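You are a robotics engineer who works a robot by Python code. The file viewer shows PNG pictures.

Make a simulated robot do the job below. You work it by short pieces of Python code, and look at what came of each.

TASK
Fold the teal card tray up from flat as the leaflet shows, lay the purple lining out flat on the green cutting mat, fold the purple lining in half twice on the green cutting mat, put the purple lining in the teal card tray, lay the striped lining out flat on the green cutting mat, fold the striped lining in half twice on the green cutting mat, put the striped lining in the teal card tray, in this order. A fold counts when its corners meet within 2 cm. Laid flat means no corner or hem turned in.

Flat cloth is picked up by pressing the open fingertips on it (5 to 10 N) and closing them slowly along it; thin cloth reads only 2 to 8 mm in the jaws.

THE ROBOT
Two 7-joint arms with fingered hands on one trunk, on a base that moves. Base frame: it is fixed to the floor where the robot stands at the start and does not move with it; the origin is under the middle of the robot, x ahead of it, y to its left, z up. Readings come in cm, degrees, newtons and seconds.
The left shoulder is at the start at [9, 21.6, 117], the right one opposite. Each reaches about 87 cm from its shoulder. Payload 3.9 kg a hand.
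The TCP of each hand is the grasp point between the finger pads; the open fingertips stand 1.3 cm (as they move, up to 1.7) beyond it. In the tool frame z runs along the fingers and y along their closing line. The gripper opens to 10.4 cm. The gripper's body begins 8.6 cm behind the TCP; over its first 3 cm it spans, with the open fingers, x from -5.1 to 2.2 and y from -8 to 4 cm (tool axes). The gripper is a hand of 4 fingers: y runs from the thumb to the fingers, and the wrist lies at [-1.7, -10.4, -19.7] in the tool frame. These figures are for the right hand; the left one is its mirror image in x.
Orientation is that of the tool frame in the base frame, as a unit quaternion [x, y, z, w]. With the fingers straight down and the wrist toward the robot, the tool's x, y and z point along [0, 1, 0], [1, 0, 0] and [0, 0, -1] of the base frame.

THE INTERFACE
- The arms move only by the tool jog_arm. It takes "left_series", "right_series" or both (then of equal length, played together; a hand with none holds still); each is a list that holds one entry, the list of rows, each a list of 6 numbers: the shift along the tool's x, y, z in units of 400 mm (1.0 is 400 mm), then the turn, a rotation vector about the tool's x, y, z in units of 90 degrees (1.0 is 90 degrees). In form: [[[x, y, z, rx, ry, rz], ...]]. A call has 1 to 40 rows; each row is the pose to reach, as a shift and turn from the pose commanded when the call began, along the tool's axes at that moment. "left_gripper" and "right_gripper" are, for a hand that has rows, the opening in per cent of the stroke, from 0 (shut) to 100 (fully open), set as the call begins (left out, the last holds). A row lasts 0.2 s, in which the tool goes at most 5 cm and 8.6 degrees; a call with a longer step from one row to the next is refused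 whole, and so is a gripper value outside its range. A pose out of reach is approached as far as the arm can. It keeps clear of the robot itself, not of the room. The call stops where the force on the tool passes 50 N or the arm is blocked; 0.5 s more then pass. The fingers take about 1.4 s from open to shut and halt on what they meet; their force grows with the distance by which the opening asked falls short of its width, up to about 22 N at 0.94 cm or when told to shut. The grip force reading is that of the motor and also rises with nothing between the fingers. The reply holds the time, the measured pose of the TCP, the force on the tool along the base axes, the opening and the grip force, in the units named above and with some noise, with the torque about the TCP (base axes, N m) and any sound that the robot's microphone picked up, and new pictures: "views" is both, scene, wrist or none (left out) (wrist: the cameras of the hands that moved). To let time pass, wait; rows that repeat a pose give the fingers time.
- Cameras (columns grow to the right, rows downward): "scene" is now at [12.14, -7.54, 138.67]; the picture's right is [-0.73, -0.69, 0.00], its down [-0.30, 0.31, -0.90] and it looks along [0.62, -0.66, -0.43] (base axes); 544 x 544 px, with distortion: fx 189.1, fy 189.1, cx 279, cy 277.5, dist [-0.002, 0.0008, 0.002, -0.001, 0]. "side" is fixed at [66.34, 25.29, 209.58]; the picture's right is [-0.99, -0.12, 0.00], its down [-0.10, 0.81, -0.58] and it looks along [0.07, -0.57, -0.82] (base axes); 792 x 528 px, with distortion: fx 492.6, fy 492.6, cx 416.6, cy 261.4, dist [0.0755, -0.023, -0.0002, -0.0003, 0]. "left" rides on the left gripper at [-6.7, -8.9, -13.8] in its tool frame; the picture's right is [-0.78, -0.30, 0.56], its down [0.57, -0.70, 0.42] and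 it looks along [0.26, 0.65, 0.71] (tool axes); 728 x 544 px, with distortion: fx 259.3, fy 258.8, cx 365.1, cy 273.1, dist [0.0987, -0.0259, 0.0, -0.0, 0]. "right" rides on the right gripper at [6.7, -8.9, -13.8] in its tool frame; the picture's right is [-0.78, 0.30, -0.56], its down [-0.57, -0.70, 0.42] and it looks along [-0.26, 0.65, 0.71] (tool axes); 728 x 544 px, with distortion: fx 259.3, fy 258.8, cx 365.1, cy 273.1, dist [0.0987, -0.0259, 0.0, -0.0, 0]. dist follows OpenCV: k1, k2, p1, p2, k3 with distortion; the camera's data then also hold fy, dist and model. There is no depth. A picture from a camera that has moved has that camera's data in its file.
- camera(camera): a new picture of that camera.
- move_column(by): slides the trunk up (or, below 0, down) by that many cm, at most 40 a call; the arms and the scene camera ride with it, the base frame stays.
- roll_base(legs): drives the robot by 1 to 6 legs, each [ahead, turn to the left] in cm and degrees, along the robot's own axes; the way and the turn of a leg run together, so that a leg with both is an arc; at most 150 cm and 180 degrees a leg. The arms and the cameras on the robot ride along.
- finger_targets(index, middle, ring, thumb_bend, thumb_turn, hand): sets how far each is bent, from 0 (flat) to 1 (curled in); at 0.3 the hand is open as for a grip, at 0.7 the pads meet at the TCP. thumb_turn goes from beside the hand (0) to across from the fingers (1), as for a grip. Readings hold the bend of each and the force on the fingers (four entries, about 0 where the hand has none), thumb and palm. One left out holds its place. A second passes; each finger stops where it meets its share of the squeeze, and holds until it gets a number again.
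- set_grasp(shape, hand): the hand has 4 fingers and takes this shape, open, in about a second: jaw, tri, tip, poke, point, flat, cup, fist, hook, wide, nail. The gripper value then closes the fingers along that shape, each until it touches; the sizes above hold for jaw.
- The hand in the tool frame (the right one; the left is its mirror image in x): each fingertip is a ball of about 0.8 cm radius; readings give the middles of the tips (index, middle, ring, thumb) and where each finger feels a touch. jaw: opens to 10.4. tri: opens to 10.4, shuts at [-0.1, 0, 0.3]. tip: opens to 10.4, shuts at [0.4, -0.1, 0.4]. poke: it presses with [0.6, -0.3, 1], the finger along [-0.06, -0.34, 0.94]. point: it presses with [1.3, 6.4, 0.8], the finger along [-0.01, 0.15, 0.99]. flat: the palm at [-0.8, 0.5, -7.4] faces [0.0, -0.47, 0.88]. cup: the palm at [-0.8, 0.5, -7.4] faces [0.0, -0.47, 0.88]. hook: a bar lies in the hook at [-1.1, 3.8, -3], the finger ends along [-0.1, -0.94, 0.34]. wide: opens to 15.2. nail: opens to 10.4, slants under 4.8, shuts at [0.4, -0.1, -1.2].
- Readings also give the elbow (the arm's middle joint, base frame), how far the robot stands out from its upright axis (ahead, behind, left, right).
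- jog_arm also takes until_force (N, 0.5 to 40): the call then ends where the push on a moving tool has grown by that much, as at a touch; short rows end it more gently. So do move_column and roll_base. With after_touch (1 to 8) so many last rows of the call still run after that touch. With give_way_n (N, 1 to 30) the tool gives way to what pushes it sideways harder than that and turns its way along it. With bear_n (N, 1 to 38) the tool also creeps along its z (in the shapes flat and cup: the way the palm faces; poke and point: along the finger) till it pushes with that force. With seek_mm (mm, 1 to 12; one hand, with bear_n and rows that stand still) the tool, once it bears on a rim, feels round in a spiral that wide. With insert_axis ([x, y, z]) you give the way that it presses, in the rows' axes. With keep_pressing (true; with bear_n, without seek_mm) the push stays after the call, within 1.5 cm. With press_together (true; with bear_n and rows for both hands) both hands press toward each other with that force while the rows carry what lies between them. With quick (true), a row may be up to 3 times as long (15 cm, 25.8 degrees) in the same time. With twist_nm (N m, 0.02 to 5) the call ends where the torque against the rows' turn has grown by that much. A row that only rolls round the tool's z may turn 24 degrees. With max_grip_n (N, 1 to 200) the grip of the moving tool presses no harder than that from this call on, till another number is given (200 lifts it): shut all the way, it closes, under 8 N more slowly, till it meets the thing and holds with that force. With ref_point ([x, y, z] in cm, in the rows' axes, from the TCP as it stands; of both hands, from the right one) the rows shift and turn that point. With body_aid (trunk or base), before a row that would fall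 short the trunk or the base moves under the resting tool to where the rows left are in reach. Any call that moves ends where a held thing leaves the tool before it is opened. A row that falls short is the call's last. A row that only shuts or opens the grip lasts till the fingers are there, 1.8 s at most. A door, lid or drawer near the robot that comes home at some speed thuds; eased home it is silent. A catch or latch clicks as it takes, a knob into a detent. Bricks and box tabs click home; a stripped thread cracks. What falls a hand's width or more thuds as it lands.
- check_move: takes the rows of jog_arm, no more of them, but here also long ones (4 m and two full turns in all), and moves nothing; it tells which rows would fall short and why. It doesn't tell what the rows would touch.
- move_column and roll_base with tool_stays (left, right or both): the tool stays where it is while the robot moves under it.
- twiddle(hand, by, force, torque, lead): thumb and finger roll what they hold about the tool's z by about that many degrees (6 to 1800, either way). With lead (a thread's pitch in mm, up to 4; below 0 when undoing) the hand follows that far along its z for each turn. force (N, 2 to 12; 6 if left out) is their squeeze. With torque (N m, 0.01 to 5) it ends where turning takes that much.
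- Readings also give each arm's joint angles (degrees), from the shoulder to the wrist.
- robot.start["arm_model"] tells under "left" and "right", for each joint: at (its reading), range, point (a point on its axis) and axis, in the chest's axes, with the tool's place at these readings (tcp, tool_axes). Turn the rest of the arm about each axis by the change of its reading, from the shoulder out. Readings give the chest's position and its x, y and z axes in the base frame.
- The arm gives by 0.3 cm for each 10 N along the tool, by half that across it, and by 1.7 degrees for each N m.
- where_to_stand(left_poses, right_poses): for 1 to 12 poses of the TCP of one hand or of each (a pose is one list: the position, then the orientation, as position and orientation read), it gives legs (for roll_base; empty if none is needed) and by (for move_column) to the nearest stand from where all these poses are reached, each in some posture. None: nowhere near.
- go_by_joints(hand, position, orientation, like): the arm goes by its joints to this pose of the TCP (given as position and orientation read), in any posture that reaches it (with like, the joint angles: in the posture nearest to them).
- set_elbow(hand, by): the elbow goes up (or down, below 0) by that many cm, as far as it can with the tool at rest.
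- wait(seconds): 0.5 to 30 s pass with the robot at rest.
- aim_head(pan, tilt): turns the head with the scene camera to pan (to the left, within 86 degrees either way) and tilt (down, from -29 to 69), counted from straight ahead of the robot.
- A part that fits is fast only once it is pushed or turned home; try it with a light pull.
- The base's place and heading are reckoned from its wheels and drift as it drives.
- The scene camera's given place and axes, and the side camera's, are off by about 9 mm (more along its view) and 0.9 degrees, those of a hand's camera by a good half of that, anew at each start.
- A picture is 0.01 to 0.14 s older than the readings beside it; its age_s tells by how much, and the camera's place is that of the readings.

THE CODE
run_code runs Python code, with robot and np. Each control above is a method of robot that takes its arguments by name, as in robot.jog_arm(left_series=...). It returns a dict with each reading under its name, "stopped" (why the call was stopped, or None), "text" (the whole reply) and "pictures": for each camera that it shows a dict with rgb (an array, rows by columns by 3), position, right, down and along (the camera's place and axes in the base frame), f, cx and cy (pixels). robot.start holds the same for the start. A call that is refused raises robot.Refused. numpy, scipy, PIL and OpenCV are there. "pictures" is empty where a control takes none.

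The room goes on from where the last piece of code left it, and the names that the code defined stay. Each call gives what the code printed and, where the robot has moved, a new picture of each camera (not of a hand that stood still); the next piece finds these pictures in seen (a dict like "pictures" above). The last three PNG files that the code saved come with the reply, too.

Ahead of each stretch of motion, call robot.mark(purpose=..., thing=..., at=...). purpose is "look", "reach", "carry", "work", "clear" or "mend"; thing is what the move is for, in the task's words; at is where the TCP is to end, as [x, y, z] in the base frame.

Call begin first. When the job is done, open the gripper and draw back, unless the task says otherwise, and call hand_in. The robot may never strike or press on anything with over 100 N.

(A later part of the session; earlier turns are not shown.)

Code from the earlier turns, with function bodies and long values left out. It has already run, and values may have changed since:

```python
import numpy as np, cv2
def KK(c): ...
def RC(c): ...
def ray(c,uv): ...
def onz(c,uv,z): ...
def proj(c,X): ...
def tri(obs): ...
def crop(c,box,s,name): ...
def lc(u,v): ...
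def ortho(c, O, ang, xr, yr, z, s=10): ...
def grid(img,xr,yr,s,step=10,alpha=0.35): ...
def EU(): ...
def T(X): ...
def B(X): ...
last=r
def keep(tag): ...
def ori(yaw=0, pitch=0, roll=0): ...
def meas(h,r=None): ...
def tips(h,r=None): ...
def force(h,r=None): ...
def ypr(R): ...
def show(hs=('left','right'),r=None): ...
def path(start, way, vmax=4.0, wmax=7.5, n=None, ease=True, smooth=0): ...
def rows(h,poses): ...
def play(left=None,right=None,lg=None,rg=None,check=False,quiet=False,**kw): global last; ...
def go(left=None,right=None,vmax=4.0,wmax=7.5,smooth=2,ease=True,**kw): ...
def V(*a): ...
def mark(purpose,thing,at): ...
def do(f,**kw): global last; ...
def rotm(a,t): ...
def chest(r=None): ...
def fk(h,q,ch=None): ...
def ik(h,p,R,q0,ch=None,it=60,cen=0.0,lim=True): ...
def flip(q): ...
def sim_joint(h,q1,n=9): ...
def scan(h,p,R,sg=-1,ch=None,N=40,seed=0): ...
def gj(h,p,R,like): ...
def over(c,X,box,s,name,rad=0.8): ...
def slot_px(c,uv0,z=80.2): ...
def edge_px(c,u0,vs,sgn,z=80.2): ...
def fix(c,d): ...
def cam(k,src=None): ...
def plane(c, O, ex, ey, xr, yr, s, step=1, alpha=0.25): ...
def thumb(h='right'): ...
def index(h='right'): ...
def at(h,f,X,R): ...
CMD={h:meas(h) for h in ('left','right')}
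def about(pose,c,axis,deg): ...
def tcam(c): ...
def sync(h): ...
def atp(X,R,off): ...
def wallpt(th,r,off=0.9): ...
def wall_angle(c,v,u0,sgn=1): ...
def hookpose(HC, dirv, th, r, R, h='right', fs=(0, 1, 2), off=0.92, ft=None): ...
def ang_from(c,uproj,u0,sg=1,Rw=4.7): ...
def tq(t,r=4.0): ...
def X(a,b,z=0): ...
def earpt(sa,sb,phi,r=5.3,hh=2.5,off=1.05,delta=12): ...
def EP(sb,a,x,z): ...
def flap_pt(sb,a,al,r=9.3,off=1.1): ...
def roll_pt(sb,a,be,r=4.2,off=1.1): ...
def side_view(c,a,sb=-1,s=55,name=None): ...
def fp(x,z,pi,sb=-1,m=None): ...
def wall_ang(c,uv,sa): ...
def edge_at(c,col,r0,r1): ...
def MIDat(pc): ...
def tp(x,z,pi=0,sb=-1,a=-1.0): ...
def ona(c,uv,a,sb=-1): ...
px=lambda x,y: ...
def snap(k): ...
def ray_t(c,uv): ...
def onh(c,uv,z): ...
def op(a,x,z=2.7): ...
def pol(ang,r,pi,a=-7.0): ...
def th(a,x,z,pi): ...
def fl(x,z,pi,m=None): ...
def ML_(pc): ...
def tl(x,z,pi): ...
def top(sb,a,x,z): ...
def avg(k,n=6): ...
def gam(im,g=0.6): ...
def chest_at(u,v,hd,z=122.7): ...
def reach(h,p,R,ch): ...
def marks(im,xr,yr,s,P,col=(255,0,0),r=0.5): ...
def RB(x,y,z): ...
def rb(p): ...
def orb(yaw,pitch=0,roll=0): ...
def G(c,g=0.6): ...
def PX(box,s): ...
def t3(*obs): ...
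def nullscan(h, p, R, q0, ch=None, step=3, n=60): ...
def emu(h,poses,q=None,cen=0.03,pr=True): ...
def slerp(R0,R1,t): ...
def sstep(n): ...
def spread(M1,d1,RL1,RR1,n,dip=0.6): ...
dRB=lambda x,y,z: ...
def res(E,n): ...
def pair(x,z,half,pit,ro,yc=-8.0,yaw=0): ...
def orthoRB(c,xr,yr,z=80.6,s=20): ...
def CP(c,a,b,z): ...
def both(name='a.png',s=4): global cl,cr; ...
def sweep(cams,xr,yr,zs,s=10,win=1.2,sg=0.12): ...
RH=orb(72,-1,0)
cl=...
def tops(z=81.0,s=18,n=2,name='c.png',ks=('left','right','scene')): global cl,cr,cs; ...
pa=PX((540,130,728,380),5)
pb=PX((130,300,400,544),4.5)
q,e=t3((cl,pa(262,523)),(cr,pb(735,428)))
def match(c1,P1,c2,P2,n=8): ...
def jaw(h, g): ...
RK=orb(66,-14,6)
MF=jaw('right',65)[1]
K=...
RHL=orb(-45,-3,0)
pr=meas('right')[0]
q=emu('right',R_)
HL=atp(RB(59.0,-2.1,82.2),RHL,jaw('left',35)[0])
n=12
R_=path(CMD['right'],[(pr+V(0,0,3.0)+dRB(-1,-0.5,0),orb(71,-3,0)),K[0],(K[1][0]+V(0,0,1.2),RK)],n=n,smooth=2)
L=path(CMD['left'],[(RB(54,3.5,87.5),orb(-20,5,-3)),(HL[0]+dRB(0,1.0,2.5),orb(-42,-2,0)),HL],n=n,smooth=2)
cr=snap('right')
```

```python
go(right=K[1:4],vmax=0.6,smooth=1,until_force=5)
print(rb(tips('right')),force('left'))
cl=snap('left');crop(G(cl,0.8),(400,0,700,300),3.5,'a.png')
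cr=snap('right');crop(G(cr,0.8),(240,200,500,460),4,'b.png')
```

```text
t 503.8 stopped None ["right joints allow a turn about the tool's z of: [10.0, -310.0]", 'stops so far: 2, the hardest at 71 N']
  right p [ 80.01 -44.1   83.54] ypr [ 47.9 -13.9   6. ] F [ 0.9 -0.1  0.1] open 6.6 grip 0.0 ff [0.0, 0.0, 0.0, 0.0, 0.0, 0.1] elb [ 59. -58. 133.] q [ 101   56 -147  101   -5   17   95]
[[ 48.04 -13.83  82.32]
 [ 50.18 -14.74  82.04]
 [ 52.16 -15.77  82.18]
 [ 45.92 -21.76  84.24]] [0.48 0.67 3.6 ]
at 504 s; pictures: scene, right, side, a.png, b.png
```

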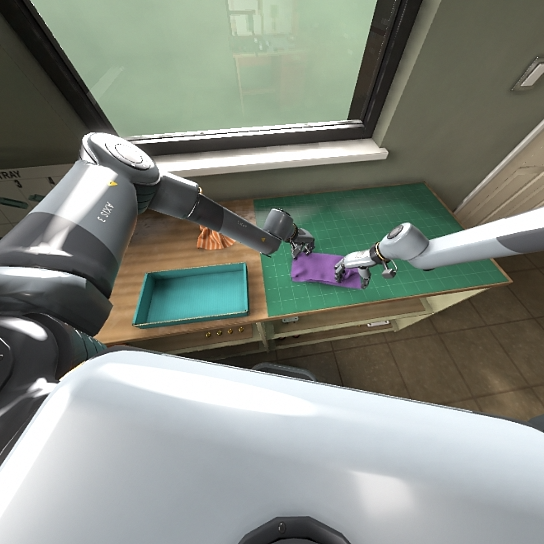

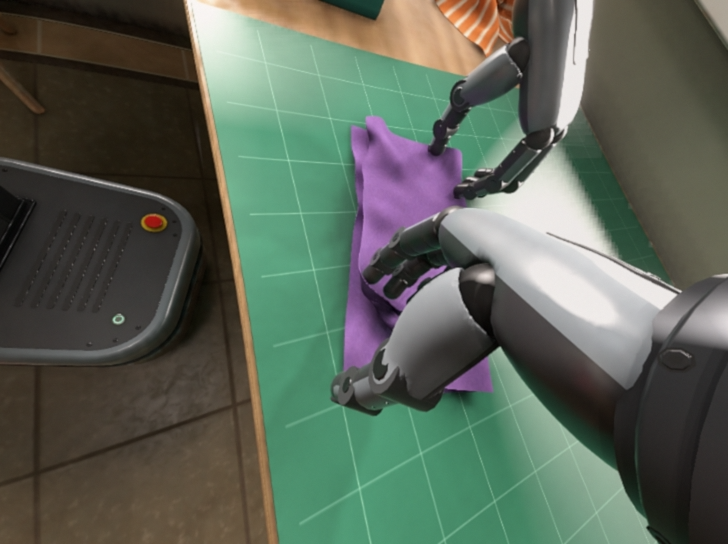

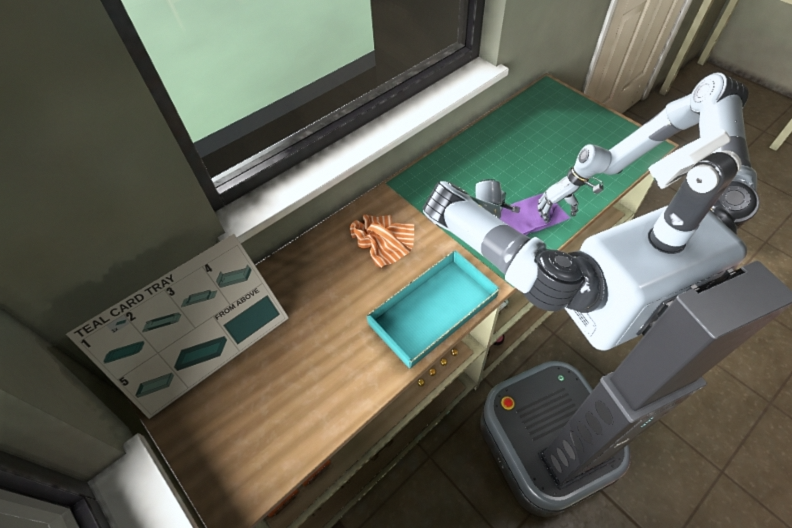

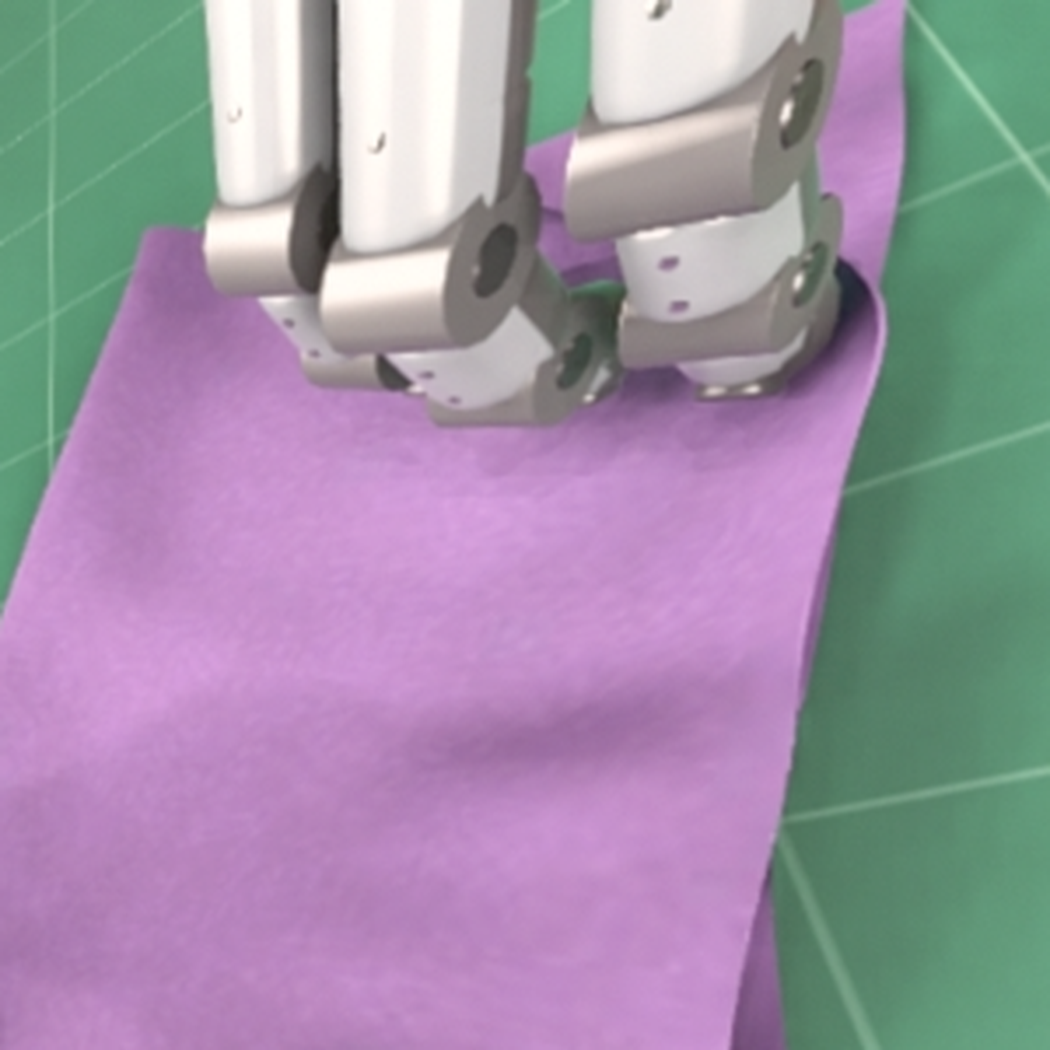

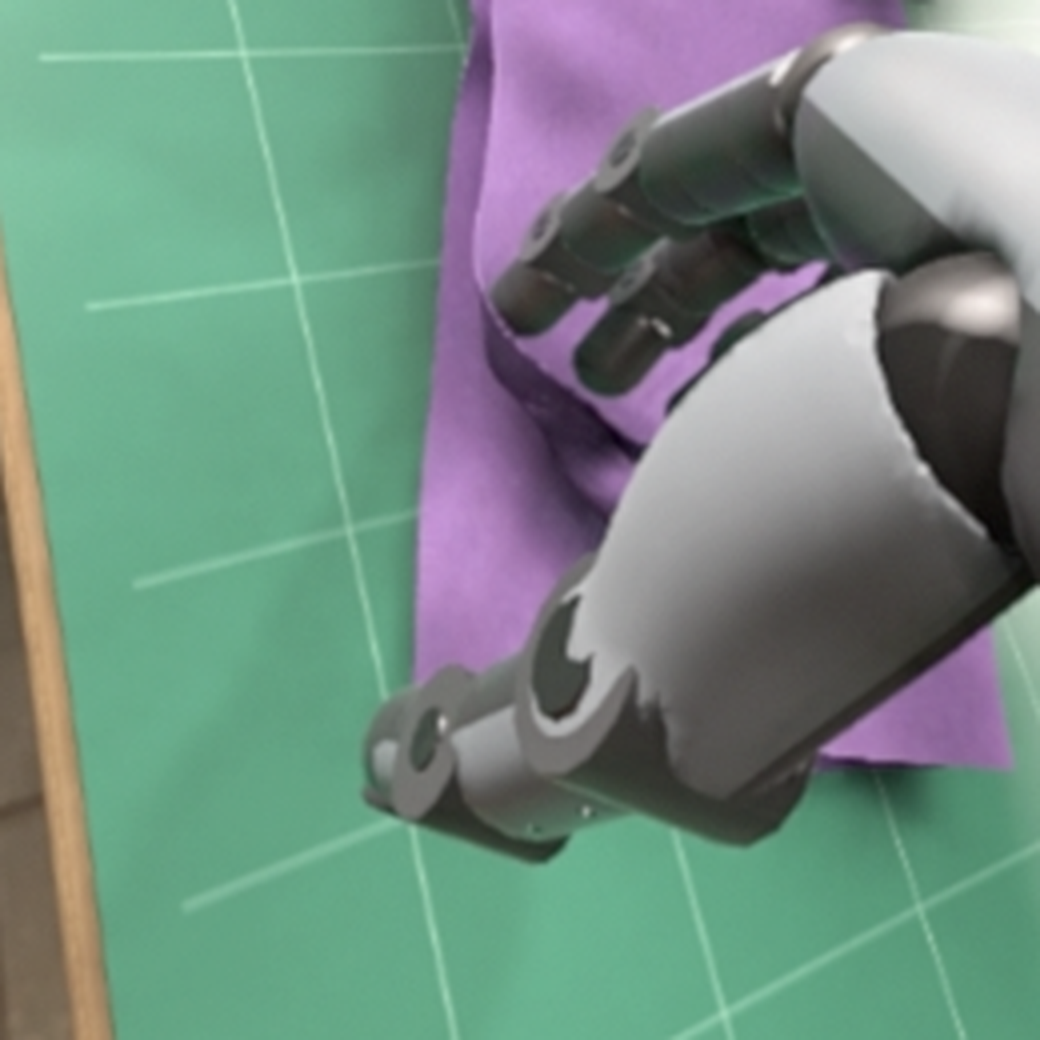

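```python
K2=[atp(RB(*p),RK,MF) for p in [(48.6,-17.3,82.2),(47.0,-20,81.9),(45.8,-22.2,82.3),(45.8,-22.8,85)]]
go(right=K2,vmax=0.9,smooth=1,until_force=5)
print(rb(tips('right')),force('left'))
tops(n=2)
crop(G(cl,0.8),(400,0,700,300),3.5,'a.png');crop(G(cr,0.8),(280,100,540,360),4,'b.png')
```

```text
t 508.9 stopped None ["right joints allow a turn about the tool's z of: [10.0, -310.0]", 'stops so far: 2, the hardest at 71 N']
  right p [ 73.37 -50.39  86.39] ypr [ 47.9 -13.8   5.9] F [ 1.3  2.7 -0.4] open 6.67 grip 0.1 ff [0.1, 0.0, 0.1, 0.0, 0.1, 0.1] elb [ 50. -62. 133.] q [ 101   77 -146  106  -29   25  103]
[[ 43.7  -21.88  85.17]
 [ 45.84 -22.79  84.91]
 [ 47.79 -23.59  84.99]
 [ 41.57 -29.81  87.08]] [-0.63 -1.58  4.6 ]
at 509 s; pictures: scene, right, side, c.png, a.png, b.png
```

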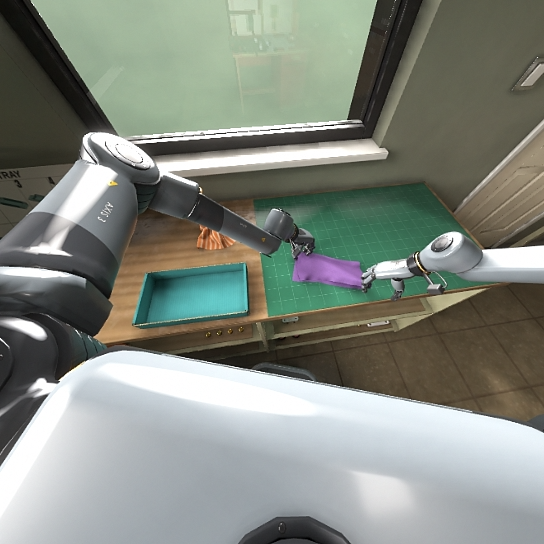

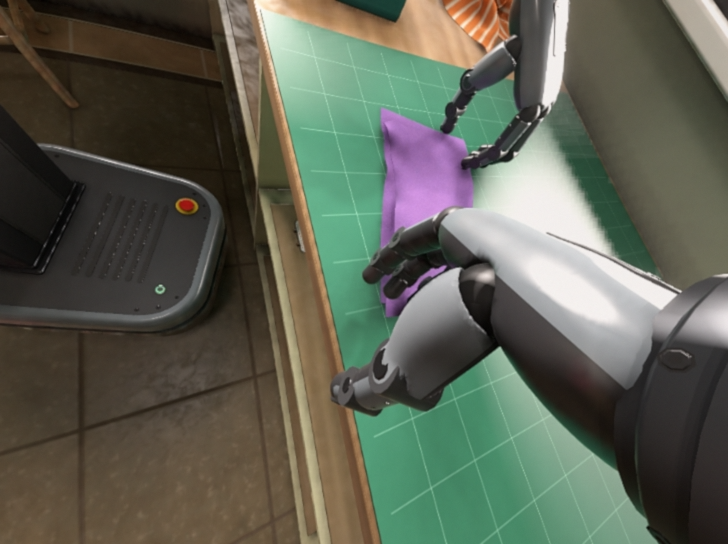

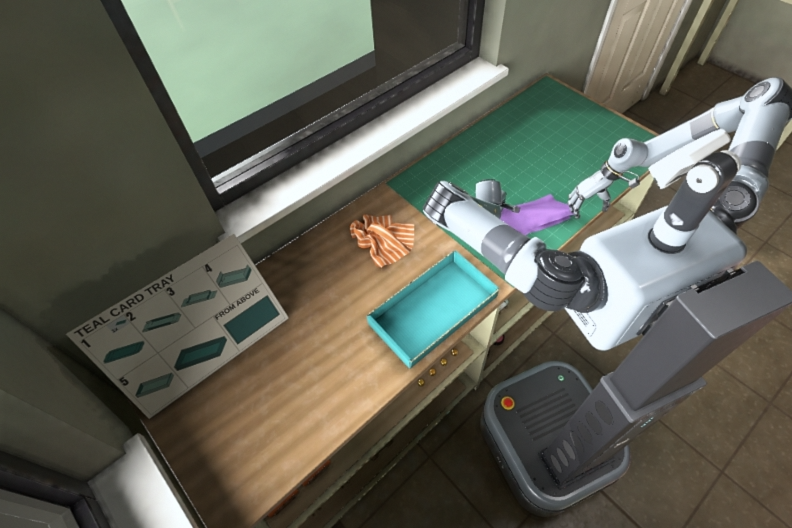

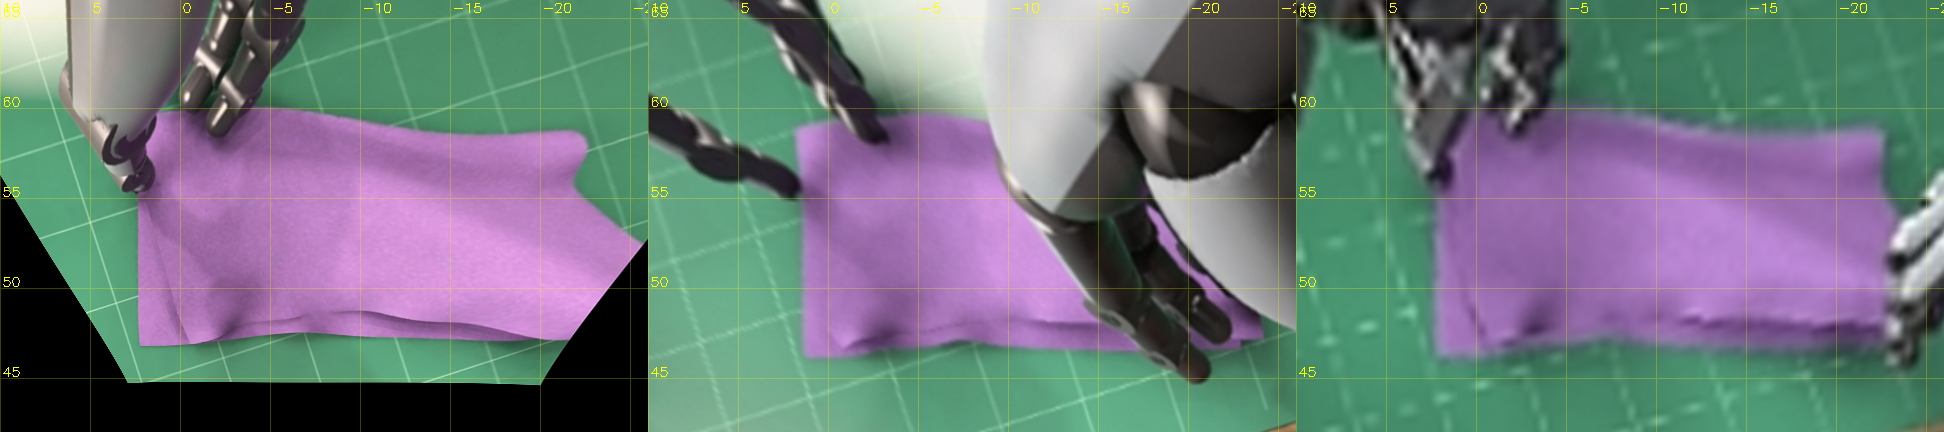

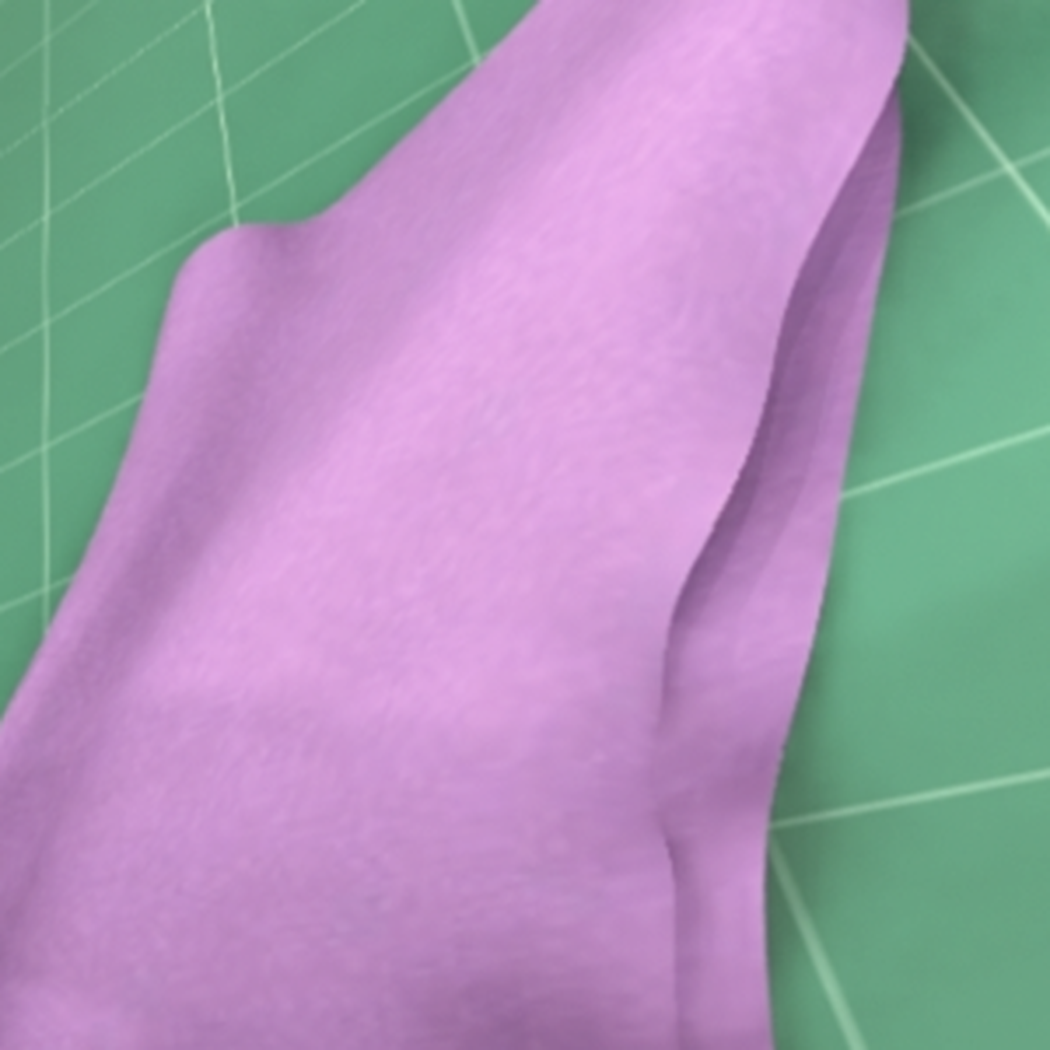

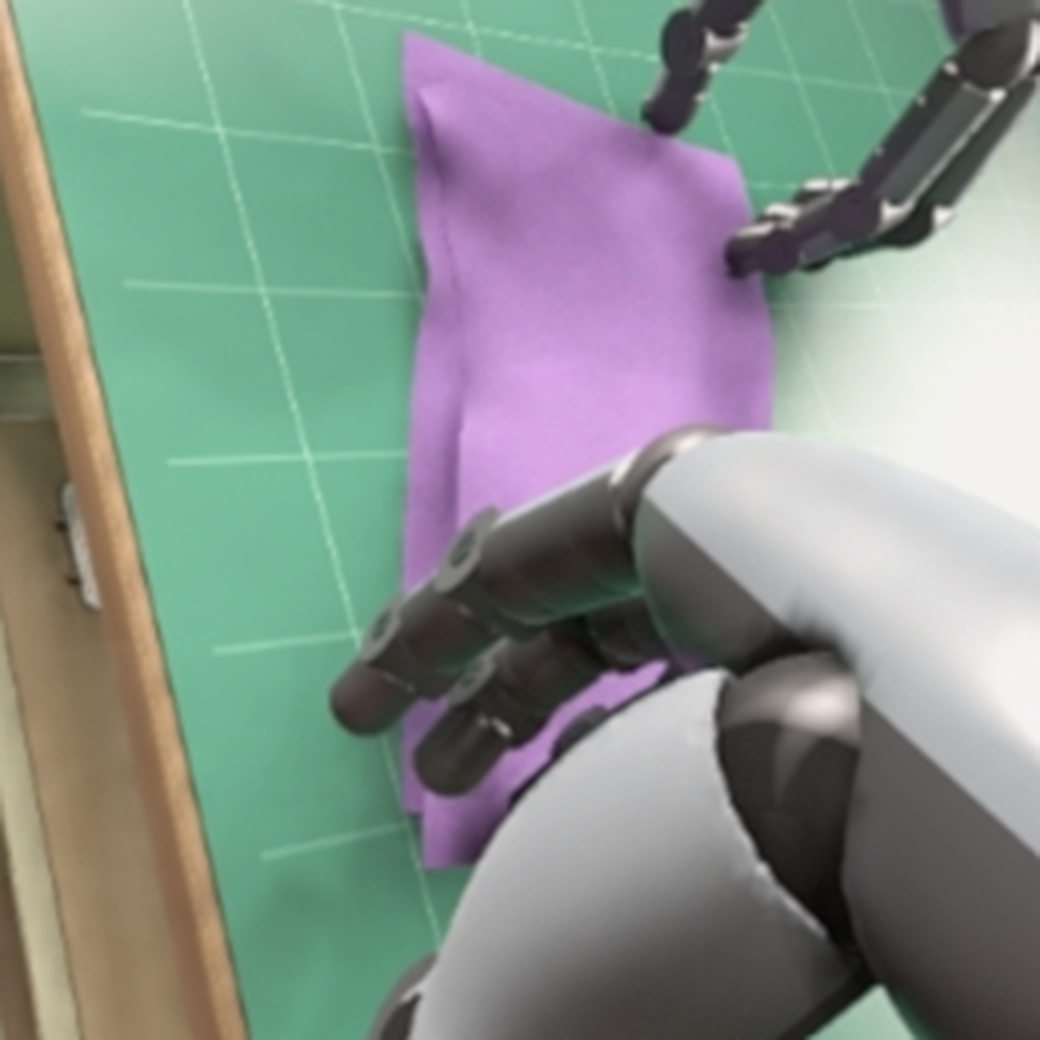

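```python
cd=avg('side',6);cs=avg('scene',6);cr=avg('right',3)
crop(G(cd,0.8),(535,170,615,235),14,'a.png');crop(G(cs,0.8),(330,245,410,305),14,'b.png');crop(G(cr,0.6),(355,240,455,330),11,'c.png')
print(last['text'])
```

```text
time_s: 508.9
left_position: [53.85, -84.2, 81.85]
left_orientation: [0.993, -0.118, -0.001, -0.025]
left_contact_force: [-1.5, -0.8, 4.6]
left_still pressing with: 4
left_wrist_torque: [-0.1, 0.09, -0.07]
left_opening: 3.69
left_grip_force: 0.1
left_shape: jaw
left_bend: [0.56, 0.56, 0.56, 0.56, 1.0]
left_finger forces: [0.0, 0.0, 0.0, 0.0, 0.0, 0.1]
left_fingertips: [[-0.82, 2.56, 0.38], [1.08, 2.6, 0.41], [3.16, 2.65, 0.05], [0.04, -2.72, 0.24]]
left_joint angles: [84.8, 39.6, -119.3, 92.9, 39.2, -17.0, 70.0]
left_elbow: [68.72, -50.29, 123.66]
right_position: [23.74, -85.78, 86.39]
right_orientation: [0.656, 0.743, -0.057, -0.117]
right_contact_force: [2.7, 1.2, -0.4]
right_wrist_torque: [0.07, -0.04, 0.11]
right_opening: 6.67
right_grip_force: 0.1
right_shape: jaw
right_bend: [0.44, 0.44, 0.43, 0.45, 0.99]
right_finger forces: [0.1, 0.0, 0.1, 0.0, 0.1, 0.1]
right_fingertips: [[1.18, 4.14, 0.36], [-1.16, 4.24, 0.37], [-3.24, 4.28, 0.06], [-0.09, -4.19, 0.31]]
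right_joint angles: [101.0, 77.4, -145.9, 105.6, -29.3, 24.7, 103.0]
right_elbow: [-1.9, -79.91, 133.04]
right joints allow a turn about the tool's z of: [10.0, -310.0]
trunk travel left (down, up): [-68.4, 25.6]
robot x, y, heading: [23.08, -35.33, -58.2]
stands out: [65.1, 23.5, 39.0, 52.1]
chest position: [23.06, -35.35, 123.1]
chest axes: [[0.5211, -0.8535, 0.0002], [0.8535, 0.5211, -0.0001], [0.0, 0.0002, 1.0]]
head pan, tilt: [10.0, 60.1]
stops so far: 2, the hardest at 71 N
at 509 s; pictures: a.png, b.png, c.png
```

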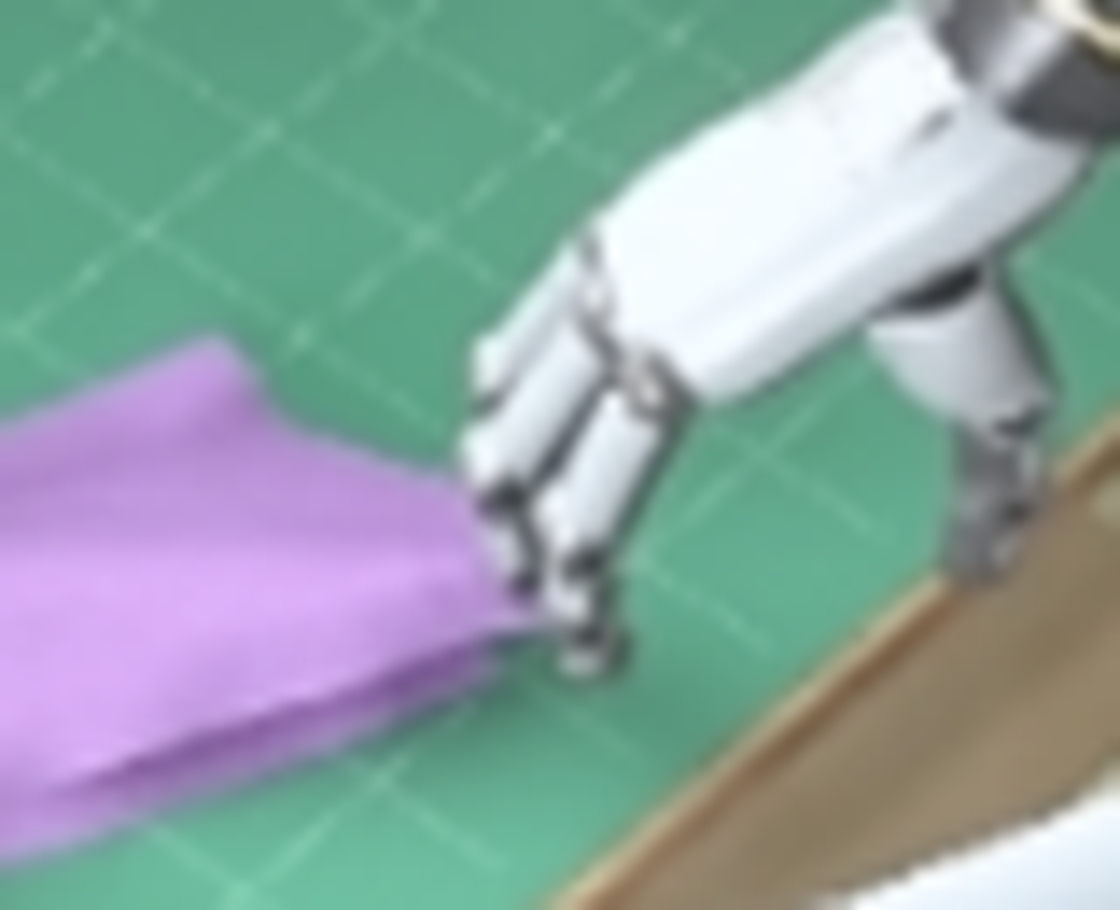

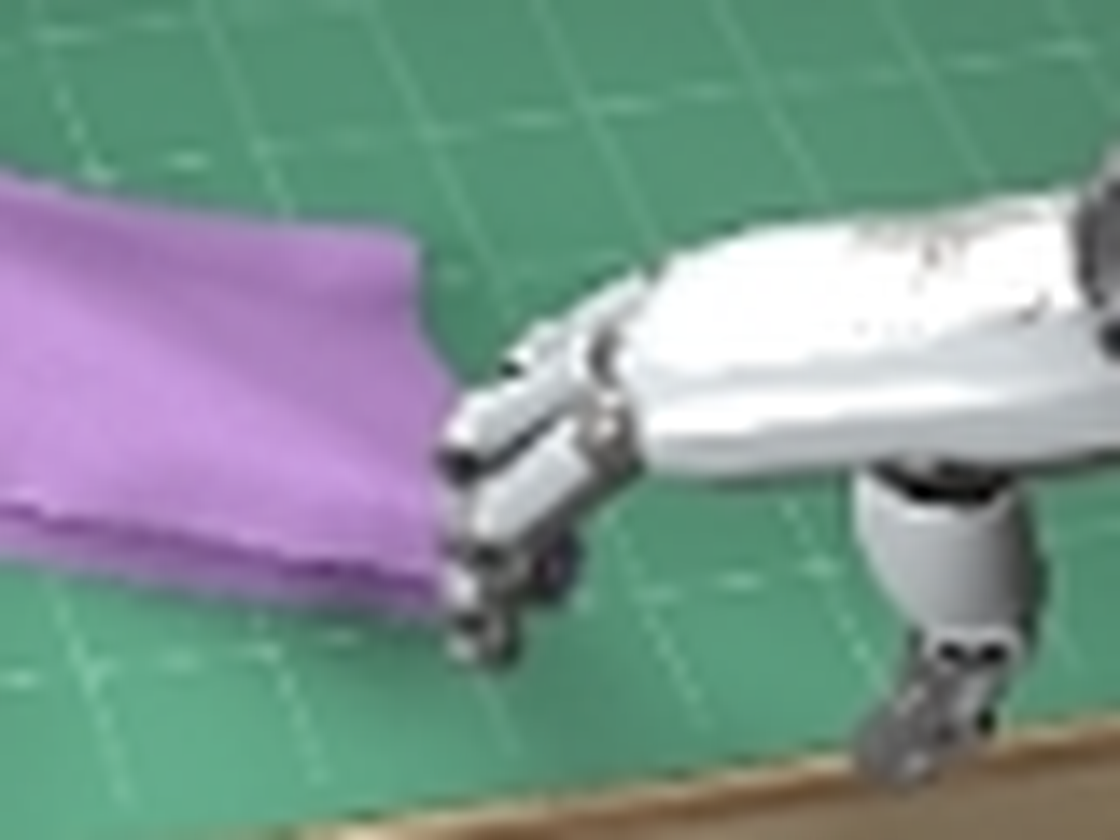

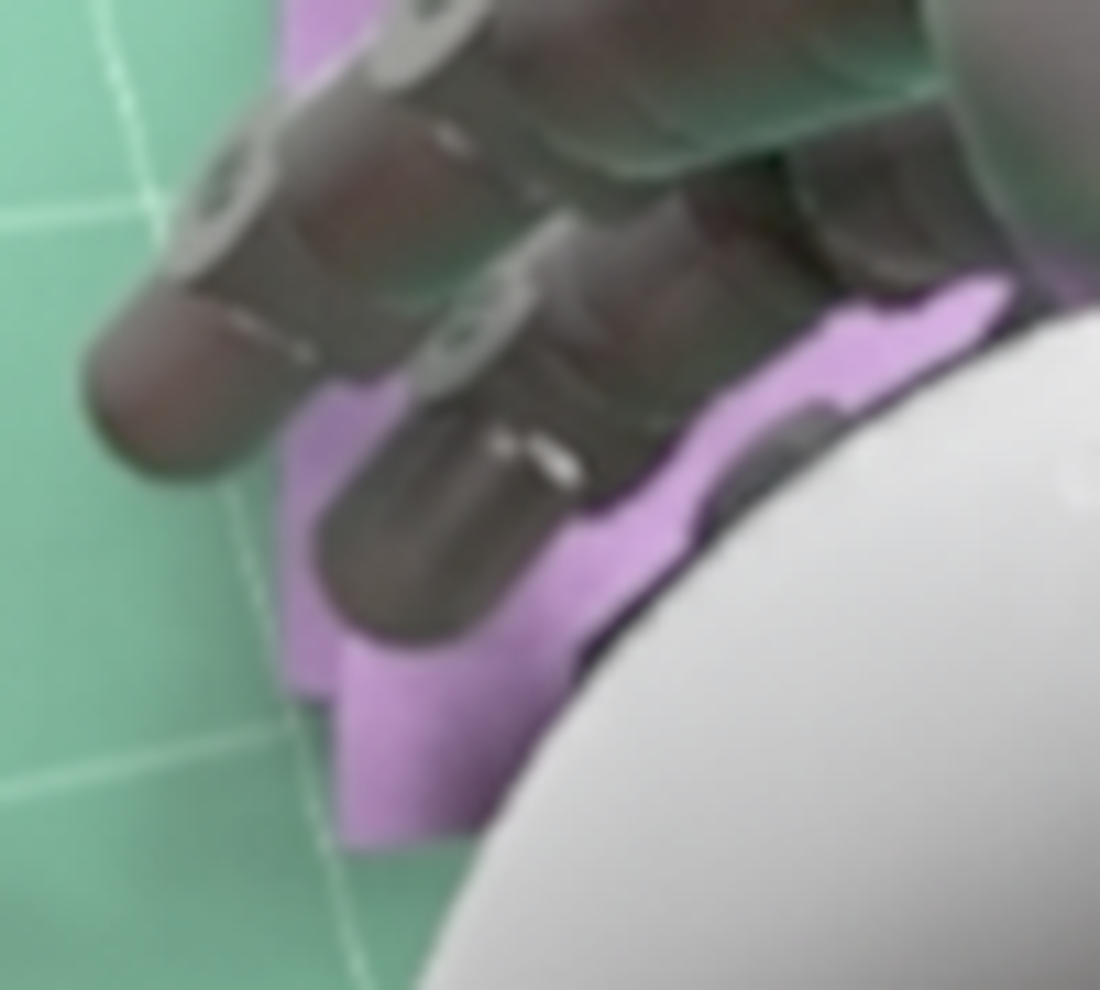

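```python
p0=CMD['right'][0]
go(right=[(p0+dRB(0.4,1.6,-0.8),orb(66,-6,5))],vmax=0.6,wmax=2.5,rg=100)
print(rb(tips('right')),force('left'))
cd=avg('side',4);cs=avg('scene',4);cr=avg('right',2);cl=avg('left',2)
crop(G(cd,0.8),(525,165,615,235),12,'a.png');crop(G(cl,0.8),(400,0,700,300),3.5,'b.png');crop(G(cr,0.6),(325,210,475,360),7,'c.png')
```

```text
t 510.5 stopped None ["right joints allow a turn about the tool's z of: [20.0, -310.0]", 'stops so far: 2, the hardest at 71 N']
  right p [ 74.32 -49.05  85.54] ypr [48.  -6.1  5.3] F [-0.1  0.9  0.7] open 9.63 grip 0.1 ff [0.0, 0.1, 0.1, 0.0, 0.0, 0.0] elb [ 47. -64. 130.] q [  84   84 -128  106  -32   25   98]
[[ 44.94 -18.55  84.71]
 [ 47.04 -19.48  84.4 ]
 [ 49.21 -20.4   84.6 ]
 [ 41.27 -29.95  86.15]] [-0.4  -1.38  3.1 ]
at 516 s; pictures: scene, right, side, a.png, b.png, c.png
```

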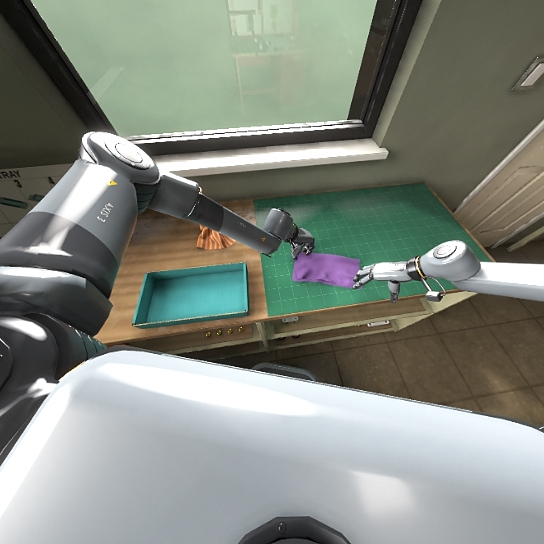

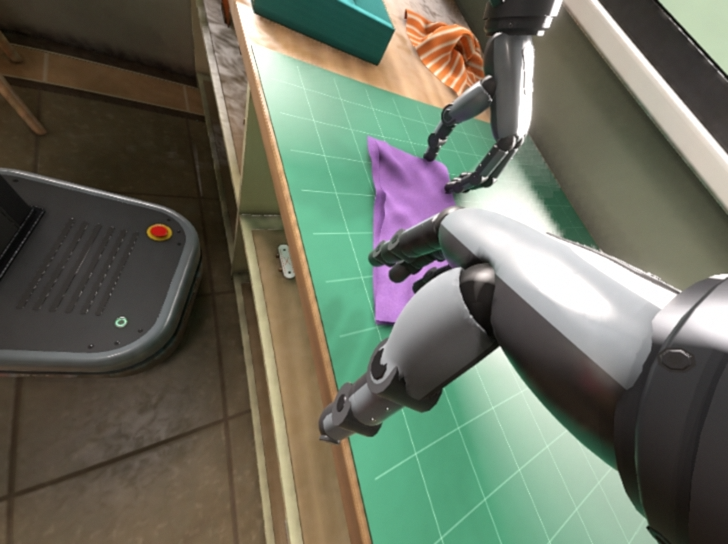

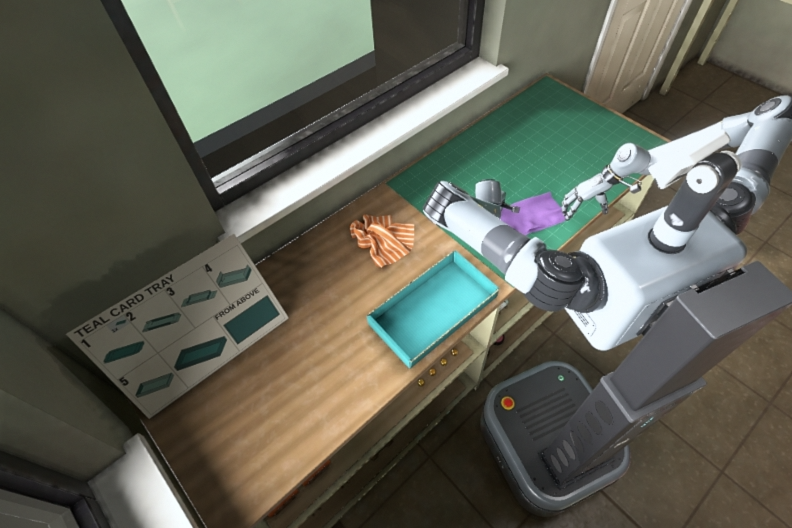

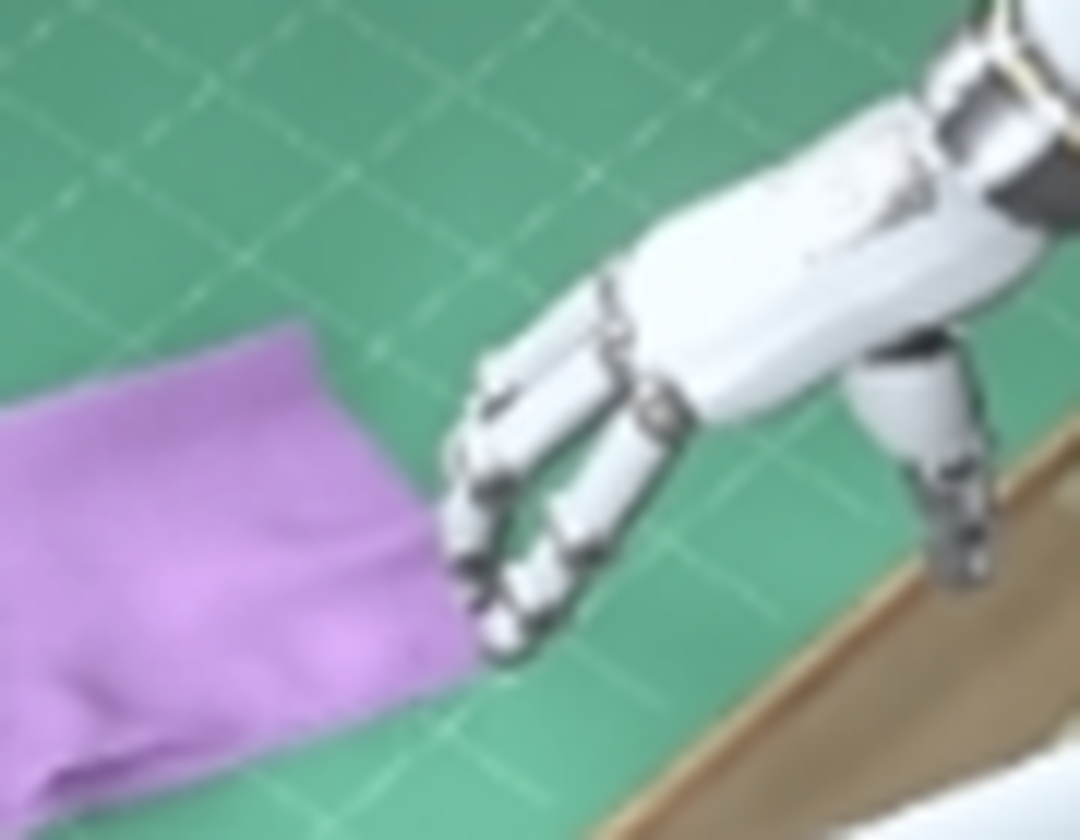

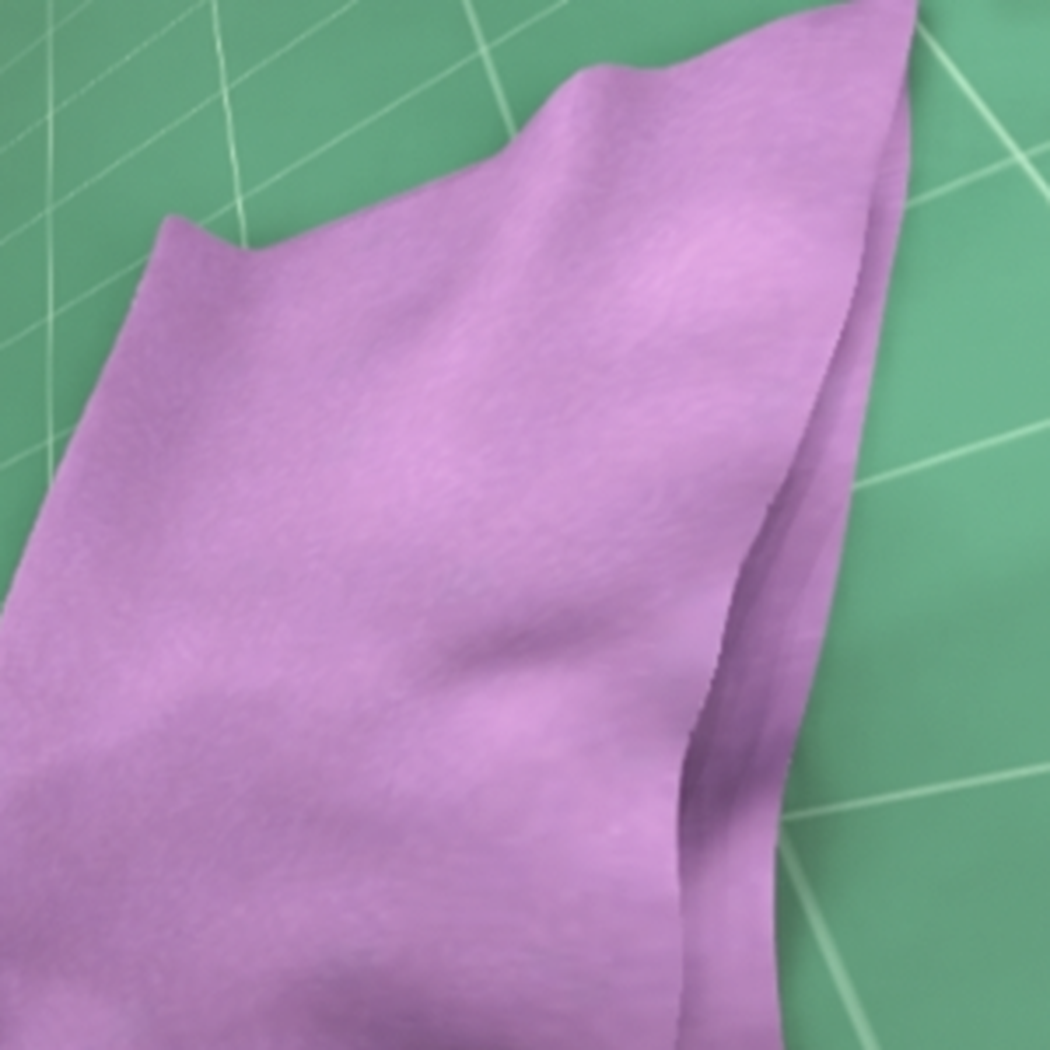

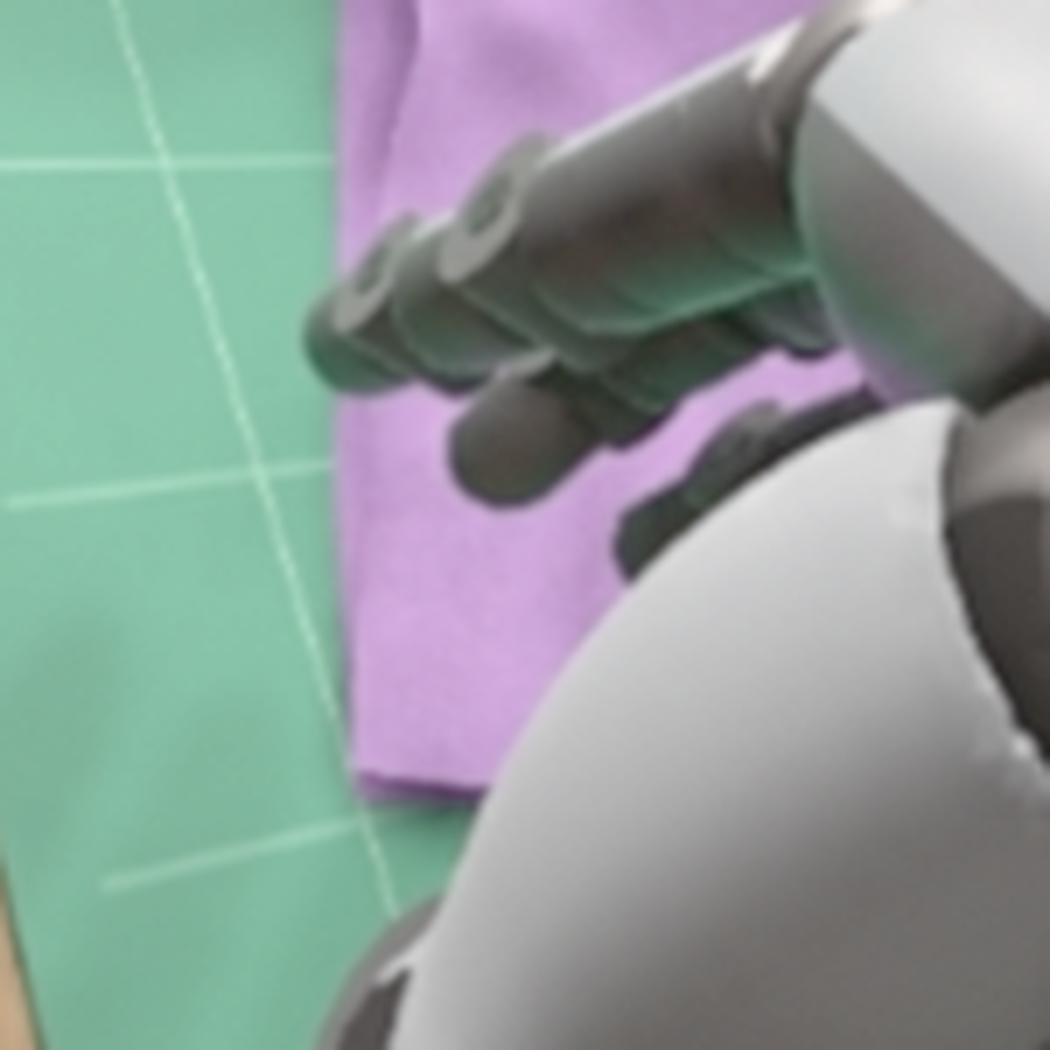

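```python
CMD['left']=(meas('left')[0],RHL)
pl=CMD['left'][0]
RD=orb(-45,-6,0)
tg=atp(RB(48.6,-1.6,84.5),RD,jaw('left',35)[0])
pr=CMD['right'][0]
mark('mend','purple lining',tg[0])
L=path(CMD['left'],[(pl+V(0,0,2.5),RHL),tg],n=8,smooth=2)
R_=path(CMD['right'],[(pr+dRB(2,0,3.5),orb(62,0,2))],n=8)
emu('left',L)
play(left=L,right=R_)
tops(z=80.7,n=3)
crop(G(cl,0.8),(300,200,560,460),4,'a.png');crop(G(cr,0.8),(280,100,540,360),4,'b.png')
```

```text
left end [  76.   53. -106.  118.   35.  -39.   65.] maxstep 4 err 0.0 elb [ 84.  13. 122.]
t 519.0 stopped None ["left joints allow a turn about the tool's z of: [220.0, -130.0]", "right joints allow a turn about the tool's z of: [20.0, -320.0]", 'stops so far: 2, the hardest at 71 N']
  left p [ 85.79 -26.03  85.17] ypr [-63.1  -6.2   0.1] F [-0.3  0.5  0.4] open 3.64 grip 0.0 ff [0.0, 0.0, 0.1, 0.0, 0.0, 0.1] elb [ 85.  10. 126.] q [  87   50 -118  118   32  -32   77]
  right p [ 76.13 -49.7   89.09] ypr [44.   0.1  2.4] F [ 0.2 -0.7  0.1] open 9.63 grip 0.1 ff [0.0, 0.1, 0.0, 0.0, 0.0, 0.0] elb [ 44. -64. 130.] q [  84   91 -123  110  -28   24   95]
at 523 s; pictures: scene, right, left, side, c.png, a.png, b.png
```

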